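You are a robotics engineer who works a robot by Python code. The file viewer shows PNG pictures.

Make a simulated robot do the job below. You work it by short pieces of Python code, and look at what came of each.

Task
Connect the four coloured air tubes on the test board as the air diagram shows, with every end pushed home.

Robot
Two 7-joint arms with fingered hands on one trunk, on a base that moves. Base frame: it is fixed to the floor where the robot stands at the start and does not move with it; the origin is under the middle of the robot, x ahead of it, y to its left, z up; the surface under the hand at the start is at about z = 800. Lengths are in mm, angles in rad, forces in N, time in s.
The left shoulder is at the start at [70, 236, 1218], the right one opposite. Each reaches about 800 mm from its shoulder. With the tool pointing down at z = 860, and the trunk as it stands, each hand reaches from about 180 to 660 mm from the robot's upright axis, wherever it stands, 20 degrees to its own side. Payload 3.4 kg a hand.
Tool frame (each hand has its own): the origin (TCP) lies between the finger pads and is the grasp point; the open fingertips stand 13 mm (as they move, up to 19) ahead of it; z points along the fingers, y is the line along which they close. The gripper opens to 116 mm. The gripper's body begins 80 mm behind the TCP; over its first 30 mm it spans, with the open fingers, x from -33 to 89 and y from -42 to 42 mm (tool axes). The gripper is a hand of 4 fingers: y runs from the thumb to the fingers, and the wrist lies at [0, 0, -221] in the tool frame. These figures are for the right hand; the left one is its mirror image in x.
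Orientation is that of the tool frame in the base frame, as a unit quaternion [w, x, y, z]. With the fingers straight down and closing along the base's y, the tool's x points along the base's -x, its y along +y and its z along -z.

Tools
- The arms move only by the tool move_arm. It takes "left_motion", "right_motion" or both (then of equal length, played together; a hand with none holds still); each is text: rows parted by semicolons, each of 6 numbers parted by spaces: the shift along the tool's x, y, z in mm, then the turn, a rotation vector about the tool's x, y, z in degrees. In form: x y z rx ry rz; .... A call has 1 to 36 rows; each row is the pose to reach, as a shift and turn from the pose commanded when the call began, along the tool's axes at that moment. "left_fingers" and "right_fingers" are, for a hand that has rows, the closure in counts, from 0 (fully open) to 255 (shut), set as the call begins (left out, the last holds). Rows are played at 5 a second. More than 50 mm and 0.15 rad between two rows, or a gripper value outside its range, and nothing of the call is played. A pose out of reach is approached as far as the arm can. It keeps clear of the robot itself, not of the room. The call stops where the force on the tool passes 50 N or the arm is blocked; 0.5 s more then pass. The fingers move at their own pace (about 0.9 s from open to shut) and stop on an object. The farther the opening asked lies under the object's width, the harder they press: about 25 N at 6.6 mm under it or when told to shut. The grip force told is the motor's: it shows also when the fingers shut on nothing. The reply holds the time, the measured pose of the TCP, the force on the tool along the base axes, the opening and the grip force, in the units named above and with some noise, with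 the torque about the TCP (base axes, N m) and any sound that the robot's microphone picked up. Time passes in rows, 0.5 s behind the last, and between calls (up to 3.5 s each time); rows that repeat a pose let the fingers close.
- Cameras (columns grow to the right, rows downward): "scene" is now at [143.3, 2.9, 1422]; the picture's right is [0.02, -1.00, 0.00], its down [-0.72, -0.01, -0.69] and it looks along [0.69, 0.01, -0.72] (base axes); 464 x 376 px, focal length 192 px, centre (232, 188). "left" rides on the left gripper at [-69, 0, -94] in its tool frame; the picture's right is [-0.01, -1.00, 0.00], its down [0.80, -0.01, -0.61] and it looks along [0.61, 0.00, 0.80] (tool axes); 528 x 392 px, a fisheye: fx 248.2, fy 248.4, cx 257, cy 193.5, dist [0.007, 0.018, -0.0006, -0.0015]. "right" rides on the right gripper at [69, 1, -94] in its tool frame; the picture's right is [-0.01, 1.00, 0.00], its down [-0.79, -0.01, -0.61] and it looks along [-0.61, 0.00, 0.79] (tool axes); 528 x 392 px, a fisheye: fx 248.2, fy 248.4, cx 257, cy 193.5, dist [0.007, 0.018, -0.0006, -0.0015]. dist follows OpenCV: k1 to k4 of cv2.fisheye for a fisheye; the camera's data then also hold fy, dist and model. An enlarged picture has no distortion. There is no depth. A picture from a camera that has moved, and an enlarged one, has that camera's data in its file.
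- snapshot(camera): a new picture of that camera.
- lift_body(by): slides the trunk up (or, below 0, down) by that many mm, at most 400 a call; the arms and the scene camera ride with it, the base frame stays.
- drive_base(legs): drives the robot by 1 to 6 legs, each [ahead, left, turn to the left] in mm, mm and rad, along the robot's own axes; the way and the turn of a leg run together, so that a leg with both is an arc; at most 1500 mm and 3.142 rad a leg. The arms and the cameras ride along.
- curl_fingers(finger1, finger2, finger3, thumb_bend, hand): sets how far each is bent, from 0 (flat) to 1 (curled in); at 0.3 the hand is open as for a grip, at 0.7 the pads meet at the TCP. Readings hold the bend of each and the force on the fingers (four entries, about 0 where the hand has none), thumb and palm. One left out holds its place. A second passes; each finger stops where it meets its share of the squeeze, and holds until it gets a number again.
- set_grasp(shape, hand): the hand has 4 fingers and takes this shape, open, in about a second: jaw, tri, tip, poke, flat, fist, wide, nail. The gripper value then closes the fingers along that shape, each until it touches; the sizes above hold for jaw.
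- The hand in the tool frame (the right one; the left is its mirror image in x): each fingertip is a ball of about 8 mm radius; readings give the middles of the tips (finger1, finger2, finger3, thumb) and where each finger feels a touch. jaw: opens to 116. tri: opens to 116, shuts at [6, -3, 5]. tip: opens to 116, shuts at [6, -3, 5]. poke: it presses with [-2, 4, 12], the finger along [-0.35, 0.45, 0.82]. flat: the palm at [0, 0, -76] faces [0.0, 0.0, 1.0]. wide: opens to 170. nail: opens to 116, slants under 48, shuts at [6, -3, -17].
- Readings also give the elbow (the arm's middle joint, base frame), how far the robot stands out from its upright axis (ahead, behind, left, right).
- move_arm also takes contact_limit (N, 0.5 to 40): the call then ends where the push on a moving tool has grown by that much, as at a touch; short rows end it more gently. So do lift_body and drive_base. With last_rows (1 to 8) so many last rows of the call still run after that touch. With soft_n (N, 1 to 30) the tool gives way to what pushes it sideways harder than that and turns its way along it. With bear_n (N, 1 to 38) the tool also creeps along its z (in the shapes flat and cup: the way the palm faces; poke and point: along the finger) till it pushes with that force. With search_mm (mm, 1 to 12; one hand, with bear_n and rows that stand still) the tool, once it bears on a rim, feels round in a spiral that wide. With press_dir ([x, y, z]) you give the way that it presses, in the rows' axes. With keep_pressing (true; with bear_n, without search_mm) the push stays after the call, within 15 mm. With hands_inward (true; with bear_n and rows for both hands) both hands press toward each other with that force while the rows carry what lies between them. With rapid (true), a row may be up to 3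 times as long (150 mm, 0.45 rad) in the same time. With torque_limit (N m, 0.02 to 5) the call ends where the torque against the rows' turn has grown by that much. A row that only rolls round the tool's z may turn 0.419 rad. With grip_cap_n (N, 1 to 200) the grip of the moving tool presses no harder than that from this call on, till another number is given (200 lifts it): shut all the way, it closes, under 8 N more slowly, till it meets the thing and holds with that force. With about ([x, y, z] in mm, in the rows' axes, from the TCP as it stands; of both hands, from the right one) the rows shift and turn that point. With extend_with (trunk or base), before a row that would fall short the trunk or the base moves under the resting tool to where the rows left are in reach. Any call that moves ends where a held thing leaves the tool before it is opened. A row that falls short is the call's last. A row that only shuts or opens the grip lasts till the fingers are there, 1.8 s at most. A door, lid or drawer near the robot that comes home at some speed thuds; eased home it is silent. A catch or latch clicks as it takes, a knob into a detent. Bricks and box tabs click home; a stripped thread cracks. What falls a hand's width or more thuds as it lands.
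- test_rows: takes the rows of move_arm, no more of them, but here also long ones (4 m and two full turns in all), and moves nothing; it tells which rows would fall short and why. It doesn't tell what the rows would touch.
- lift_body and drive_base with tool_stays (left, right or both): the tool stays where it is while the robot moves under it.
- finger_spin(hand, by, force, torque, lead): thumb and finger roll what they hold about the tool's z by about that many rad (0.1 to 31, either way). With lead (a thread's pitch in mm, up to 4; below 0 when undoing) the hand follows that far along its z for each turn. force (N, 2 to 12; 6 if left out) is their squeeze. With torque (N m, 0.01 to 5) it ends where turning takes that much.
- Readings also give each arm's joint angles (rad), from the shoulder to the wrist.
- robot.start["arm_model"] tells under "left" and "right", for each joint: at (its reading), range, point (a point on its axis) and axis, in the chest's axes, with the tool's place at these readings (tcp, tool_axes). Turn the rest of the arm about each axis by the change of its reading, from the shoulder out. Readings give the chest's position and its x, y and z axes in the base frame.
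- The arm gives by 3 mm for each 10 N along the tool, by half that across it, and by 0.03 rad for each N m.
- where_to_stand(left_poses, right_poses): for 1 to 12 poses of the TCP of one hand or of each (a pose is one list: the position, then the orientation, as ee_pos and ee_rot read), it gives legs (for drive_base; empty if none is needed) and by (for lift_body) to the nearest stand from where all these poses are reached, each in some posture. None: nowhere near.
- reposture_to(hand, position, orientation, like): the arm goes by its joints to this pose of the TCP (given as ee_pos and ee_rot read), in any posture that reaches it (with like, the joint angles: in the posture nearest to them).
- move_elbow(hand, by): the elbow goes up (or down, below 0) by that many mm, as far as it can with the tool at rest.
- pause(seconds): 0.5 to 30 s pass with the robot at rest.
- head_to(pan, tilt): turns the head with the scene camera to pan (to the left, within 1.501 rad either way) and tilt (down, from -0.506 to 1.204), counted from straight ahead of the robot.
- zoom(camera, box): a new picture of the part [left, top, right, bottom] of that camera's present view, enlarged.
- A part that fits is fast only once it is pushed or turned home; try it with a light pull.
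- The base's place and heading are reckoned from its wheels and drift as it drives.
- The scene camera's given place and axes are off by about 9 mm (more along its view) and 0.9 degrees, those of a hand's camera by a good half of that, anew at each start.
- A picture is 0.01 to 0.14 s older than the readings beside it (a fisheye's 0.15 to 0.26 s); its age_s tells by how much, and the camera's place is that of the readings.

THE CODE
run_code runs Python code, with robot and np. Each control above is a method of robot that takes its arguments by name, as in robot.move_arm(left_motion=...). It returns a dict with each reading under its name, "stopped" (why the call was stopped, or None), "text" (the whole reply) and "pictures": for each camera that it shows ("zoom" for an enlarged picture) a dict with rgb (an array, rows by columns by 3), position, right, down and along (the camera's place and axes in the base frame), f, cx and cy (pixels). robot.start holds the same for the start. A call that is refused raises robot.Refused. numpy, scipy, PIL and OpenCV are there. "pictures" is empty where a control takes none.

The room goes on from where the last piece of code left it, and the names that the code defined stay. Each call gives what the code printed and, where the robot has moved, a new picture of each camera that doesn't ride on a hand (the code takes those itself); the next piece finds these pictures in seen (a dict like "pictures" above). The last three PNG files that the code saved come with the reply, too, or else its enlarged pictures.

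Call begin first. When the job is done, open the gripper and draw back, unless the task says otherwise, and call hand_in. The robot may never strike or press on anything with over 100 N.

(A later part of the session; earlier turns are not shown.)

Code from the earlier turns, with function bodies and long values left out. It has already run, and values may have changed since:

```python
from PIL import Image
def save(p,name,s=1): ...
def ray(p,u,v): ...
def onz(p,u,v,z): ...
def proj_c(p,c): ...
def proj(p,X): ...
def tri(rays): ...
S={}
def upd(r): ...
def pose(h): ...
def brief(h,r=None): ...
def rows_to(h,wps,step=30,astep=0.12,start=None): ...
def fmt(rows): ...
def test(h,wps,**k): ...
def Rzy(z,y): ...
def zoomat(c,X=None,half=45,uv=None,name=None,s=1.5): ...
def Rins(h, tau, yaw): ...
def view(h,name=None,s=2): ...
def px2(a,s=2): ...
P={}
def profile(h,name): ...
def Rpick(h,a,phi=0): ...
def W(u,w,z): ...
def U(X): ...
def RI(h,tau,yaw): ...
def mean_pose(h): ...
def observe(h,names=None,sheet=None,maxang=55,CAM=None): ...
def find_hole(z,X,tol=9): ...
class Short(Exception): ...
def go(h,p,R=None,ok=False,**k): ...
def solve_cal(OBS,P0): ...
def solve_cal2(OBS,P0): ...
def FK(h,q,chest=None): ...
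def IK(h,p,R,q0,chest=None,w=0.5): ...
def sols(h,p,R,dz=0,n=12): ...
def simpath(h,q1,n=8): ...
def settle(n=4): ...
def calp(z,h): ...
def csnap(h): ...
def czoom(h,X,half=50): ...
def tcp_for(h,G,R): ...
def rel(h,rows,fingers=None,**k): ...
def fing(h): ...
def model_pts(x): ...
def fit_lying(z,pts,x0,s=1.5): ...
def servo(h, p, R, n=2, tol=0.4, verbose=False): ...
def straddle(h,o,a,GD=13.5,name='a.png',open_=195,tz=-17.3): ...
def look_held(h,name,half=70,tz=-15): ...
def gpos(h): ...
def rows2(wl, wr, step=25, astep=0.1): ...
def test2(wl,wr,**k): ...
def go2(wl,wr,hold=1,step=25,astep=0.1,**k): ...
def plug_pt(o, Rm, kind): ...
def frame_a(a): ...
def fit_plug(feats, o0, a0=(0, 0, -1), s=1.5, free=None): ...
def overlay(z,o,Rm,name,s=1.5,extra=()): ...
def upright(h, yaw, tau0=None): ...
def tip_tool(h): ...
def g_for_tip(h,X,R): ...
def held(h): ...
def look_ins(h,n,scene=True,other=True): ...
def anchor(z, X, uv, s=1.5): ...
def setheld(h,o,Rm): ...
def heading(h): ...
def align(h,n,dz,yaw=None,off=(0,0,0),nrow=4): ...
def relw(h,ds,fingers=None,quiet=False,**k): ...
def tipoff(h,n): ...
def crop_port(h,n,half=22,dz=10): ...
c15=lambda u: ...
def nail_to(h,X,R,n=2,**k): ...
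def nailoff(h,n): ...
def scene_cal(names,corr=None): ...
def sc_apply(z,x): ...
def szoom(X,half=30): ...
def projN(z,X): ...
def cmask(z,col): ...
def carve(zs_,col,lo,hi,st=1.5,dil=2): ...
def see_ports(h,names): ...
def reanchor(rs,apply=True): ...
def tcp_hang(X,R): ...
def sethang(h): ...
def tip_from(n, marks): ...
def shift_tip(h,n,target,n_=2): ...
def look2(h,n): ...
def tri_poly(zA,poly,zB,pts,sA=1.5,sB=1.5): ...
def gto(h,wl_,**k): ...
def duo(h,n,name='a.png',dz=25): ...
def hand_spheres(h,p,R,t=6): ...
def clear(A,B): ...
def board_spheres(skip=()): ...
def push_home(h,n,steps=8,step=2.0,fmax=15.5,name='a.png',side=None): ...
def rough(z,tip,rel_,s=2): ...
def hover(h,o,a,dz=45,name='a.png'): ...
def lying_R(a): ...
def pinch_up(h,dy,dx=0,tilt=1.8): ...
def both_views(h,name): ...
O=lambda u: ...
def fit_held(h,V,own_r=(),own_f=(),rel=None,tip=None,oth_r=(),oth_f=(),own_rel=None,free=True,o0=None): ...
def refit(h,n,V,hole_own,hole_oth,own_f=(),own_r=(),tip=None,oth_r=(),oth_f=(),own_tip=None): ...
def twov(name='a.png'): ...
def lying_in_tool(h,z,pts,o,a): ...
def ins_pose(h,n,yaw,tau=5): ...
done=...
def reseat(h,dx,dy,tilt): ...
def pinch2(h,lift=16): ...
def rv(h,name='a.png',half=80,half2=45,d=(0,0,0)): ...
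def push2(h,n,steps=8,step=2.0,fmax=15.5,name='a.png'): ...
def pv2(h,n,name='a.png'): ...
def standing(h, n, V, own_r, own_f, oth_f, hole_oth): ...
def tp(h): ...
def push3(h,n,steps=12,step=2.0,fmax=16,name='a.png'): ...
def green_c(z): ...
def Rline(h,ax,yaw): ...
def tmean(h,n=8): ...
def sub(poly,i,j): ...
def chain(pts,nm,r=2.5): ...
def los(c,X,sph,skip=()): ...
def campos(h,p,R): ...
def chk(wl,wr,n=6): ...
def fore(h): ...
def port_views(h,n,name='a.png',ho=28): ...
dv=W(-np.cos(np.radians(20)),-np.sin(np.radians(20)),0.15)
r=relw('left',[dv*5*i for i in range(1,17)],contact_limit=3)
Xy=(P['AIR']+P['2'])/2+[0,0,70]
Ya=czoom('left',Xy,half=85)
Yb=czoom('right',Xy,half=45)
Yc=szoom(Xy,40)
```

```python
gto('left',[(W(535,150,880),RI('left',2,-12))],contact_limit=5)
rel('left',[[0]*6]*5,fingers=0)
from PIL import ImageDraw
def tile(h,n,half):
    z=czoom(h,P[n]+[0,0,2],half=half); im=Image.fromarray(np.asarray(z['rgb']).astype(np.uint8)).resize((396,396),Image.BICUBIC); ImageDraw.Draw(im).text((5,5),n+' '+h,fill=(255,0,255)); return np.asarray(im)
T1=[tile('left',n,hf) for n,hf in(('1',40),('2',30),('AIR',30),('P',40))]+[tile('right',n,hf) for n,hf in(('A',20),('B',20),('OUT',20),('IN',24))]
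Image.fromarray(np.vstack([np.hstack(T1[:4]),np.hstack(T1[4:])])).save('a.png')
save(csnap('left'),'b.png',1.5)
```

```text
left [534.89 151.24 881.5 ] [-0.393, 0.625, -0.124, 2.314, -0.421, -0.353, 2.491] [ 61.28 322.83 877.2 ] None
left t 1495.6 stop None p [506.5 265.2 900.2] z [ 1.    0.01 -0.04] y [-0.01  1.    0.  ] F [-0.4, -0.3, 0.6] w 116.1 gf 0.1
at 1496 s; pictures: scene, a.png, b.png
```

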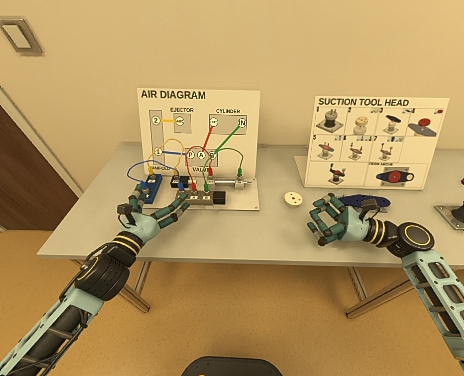

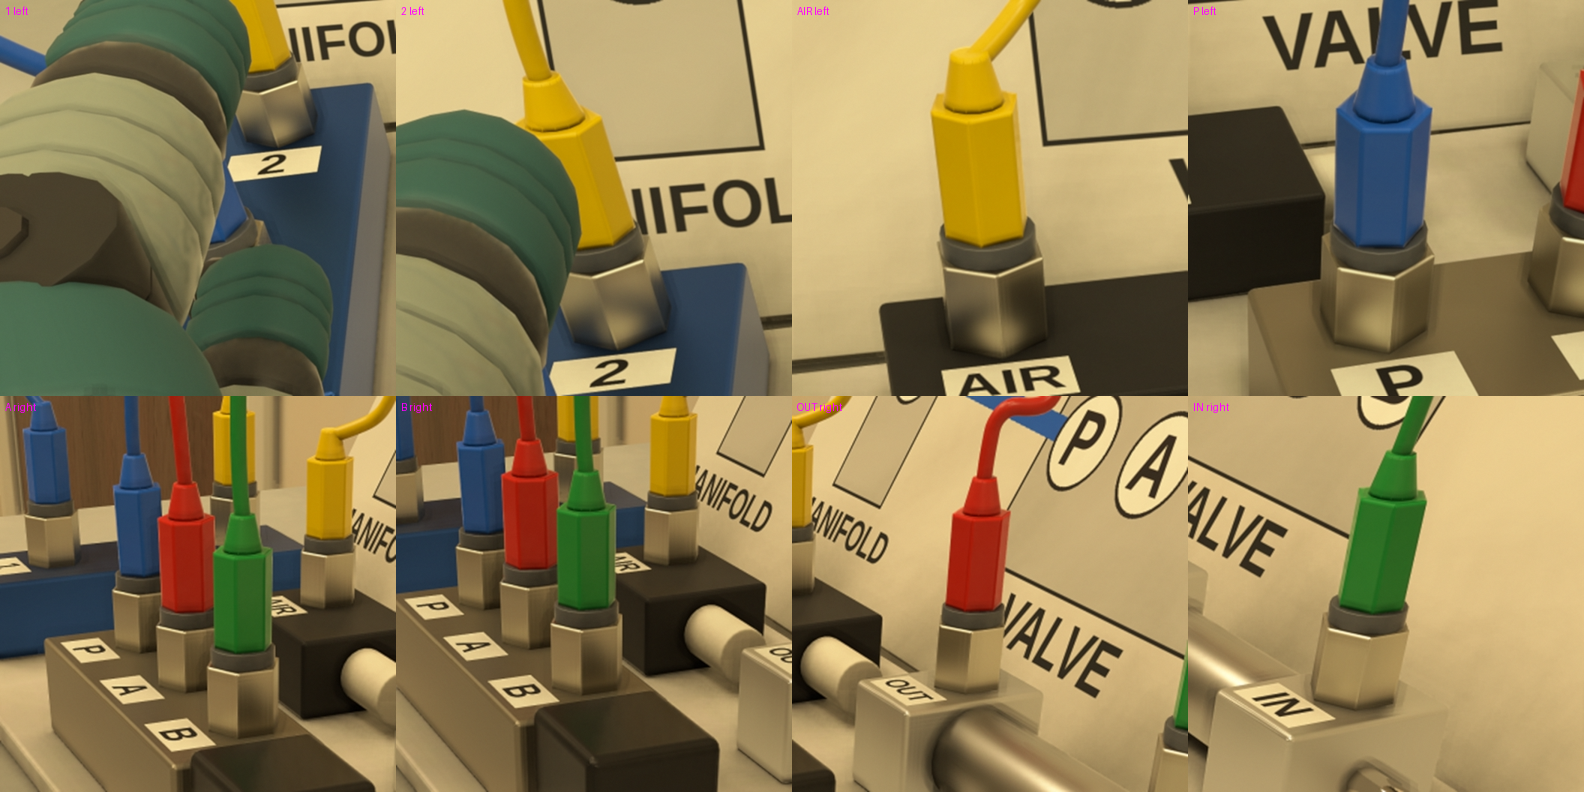

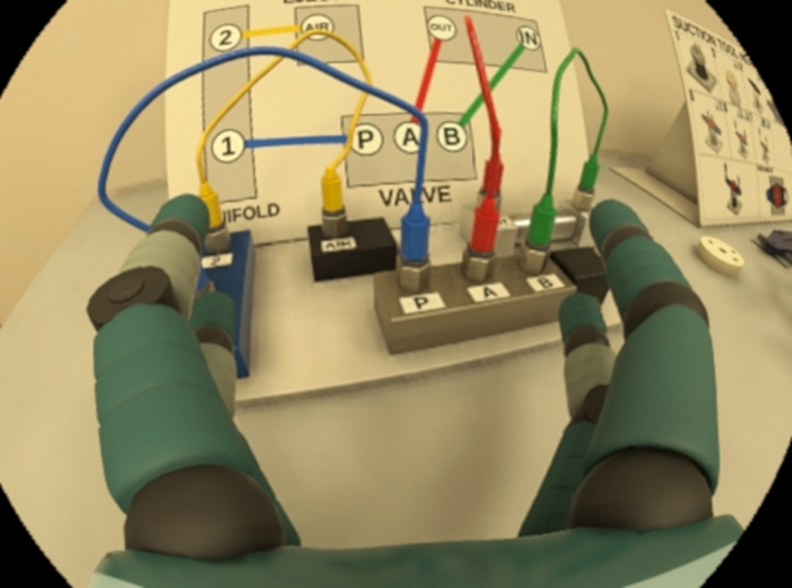

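```python
r=upd(robot.drive_base(legs=[[-70,0,0]])); print(r['stopped'])
r=upd(robot.lift_body(by=130)); print(r['stopped'])
rel('right',[[0]*6]*6,fingers=0)
gto('left',[(gpos('left')+W(10,150,10),RI('left',10,-30))],contact_limit=6)
upd(robot.pause(seconds=3))
print(U(gpos('left')),U(gpos('right')),S['left_gripper_width'],S['right_gripper_width'],S['left_contact_force'],S['right_contact_force'])
save(szoom(W(690,90,920),62),'a.png',2.2)
Image.fromarray(np.hstack([czoom('left',P['1']+W(20,0,0),half=30)['rgb'],czoom('right',P['A']+W(30,30,20),half=40)['rgb']]).astype(np.uint8)).resize((1584,792),Image.BICUBIC).save('b.png')
```

```text
None
None
right t 1501.5 stop None p [ 498.6 -137.1 1019.8] z [ 0.13  0.99 -0.03] y [ 0.99 -0.13  0.  ] F [0.5, -1.2, -0.1] w 114.6 gf 0.0
left [ 475.18  298.5  1022.87] [-0.925, 1.281, 0.567, 1.955, -0.01, 0.307, 2.775] [  13.72  433.21 1168.3 ] None
[ 475.21  298.44 1022.85] [ 450.12 -260.11 1001.14] 116.1 114.6 [0.6, 0.1, -0.1] [0.4, 0.0, -0.6]
at 1511 s; pictures: scene, a.png, b.png
```

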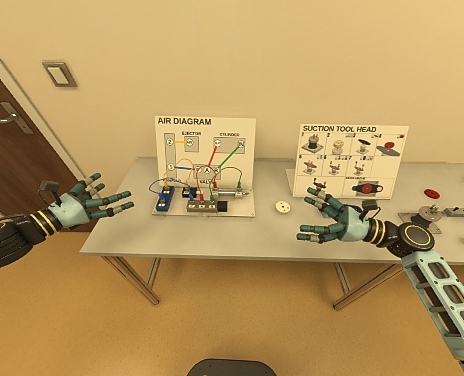

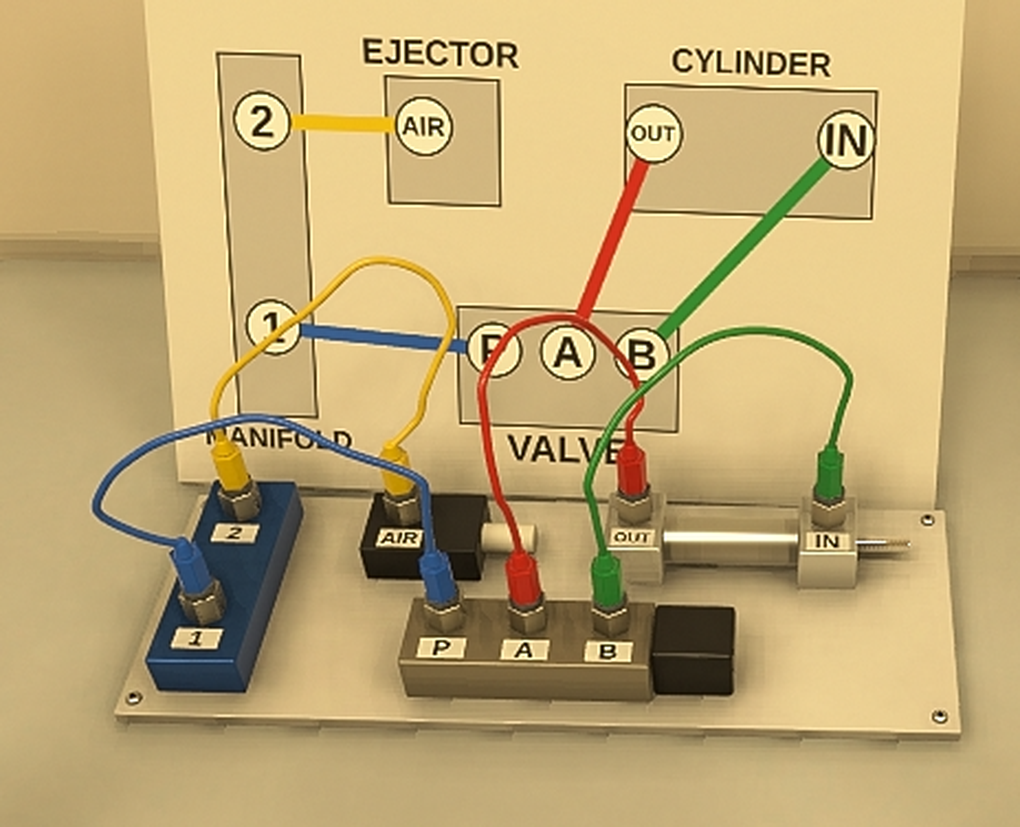

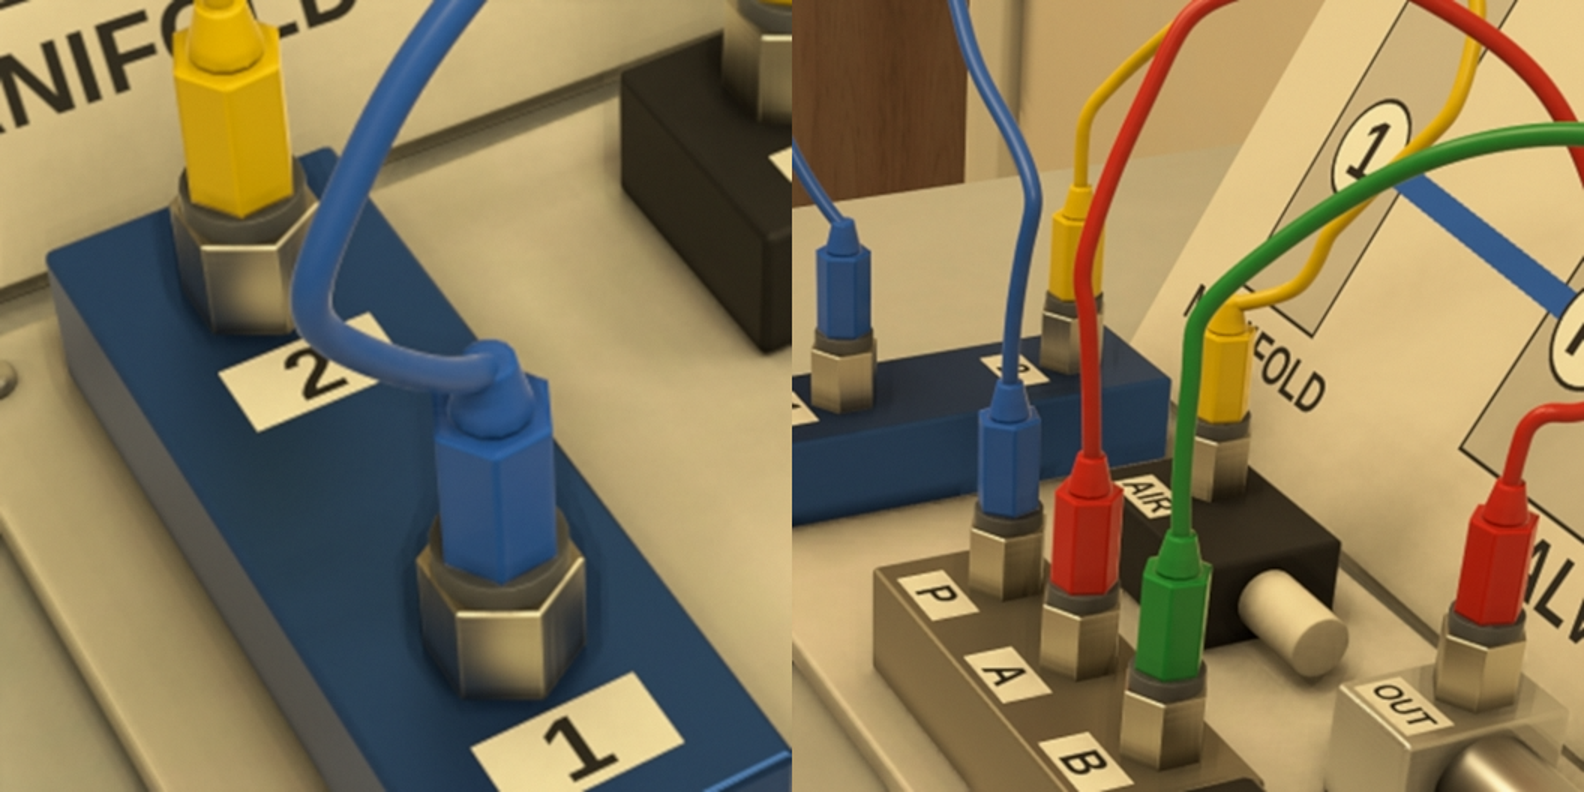

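Request:
hand_in()

```text
Handed in.
```

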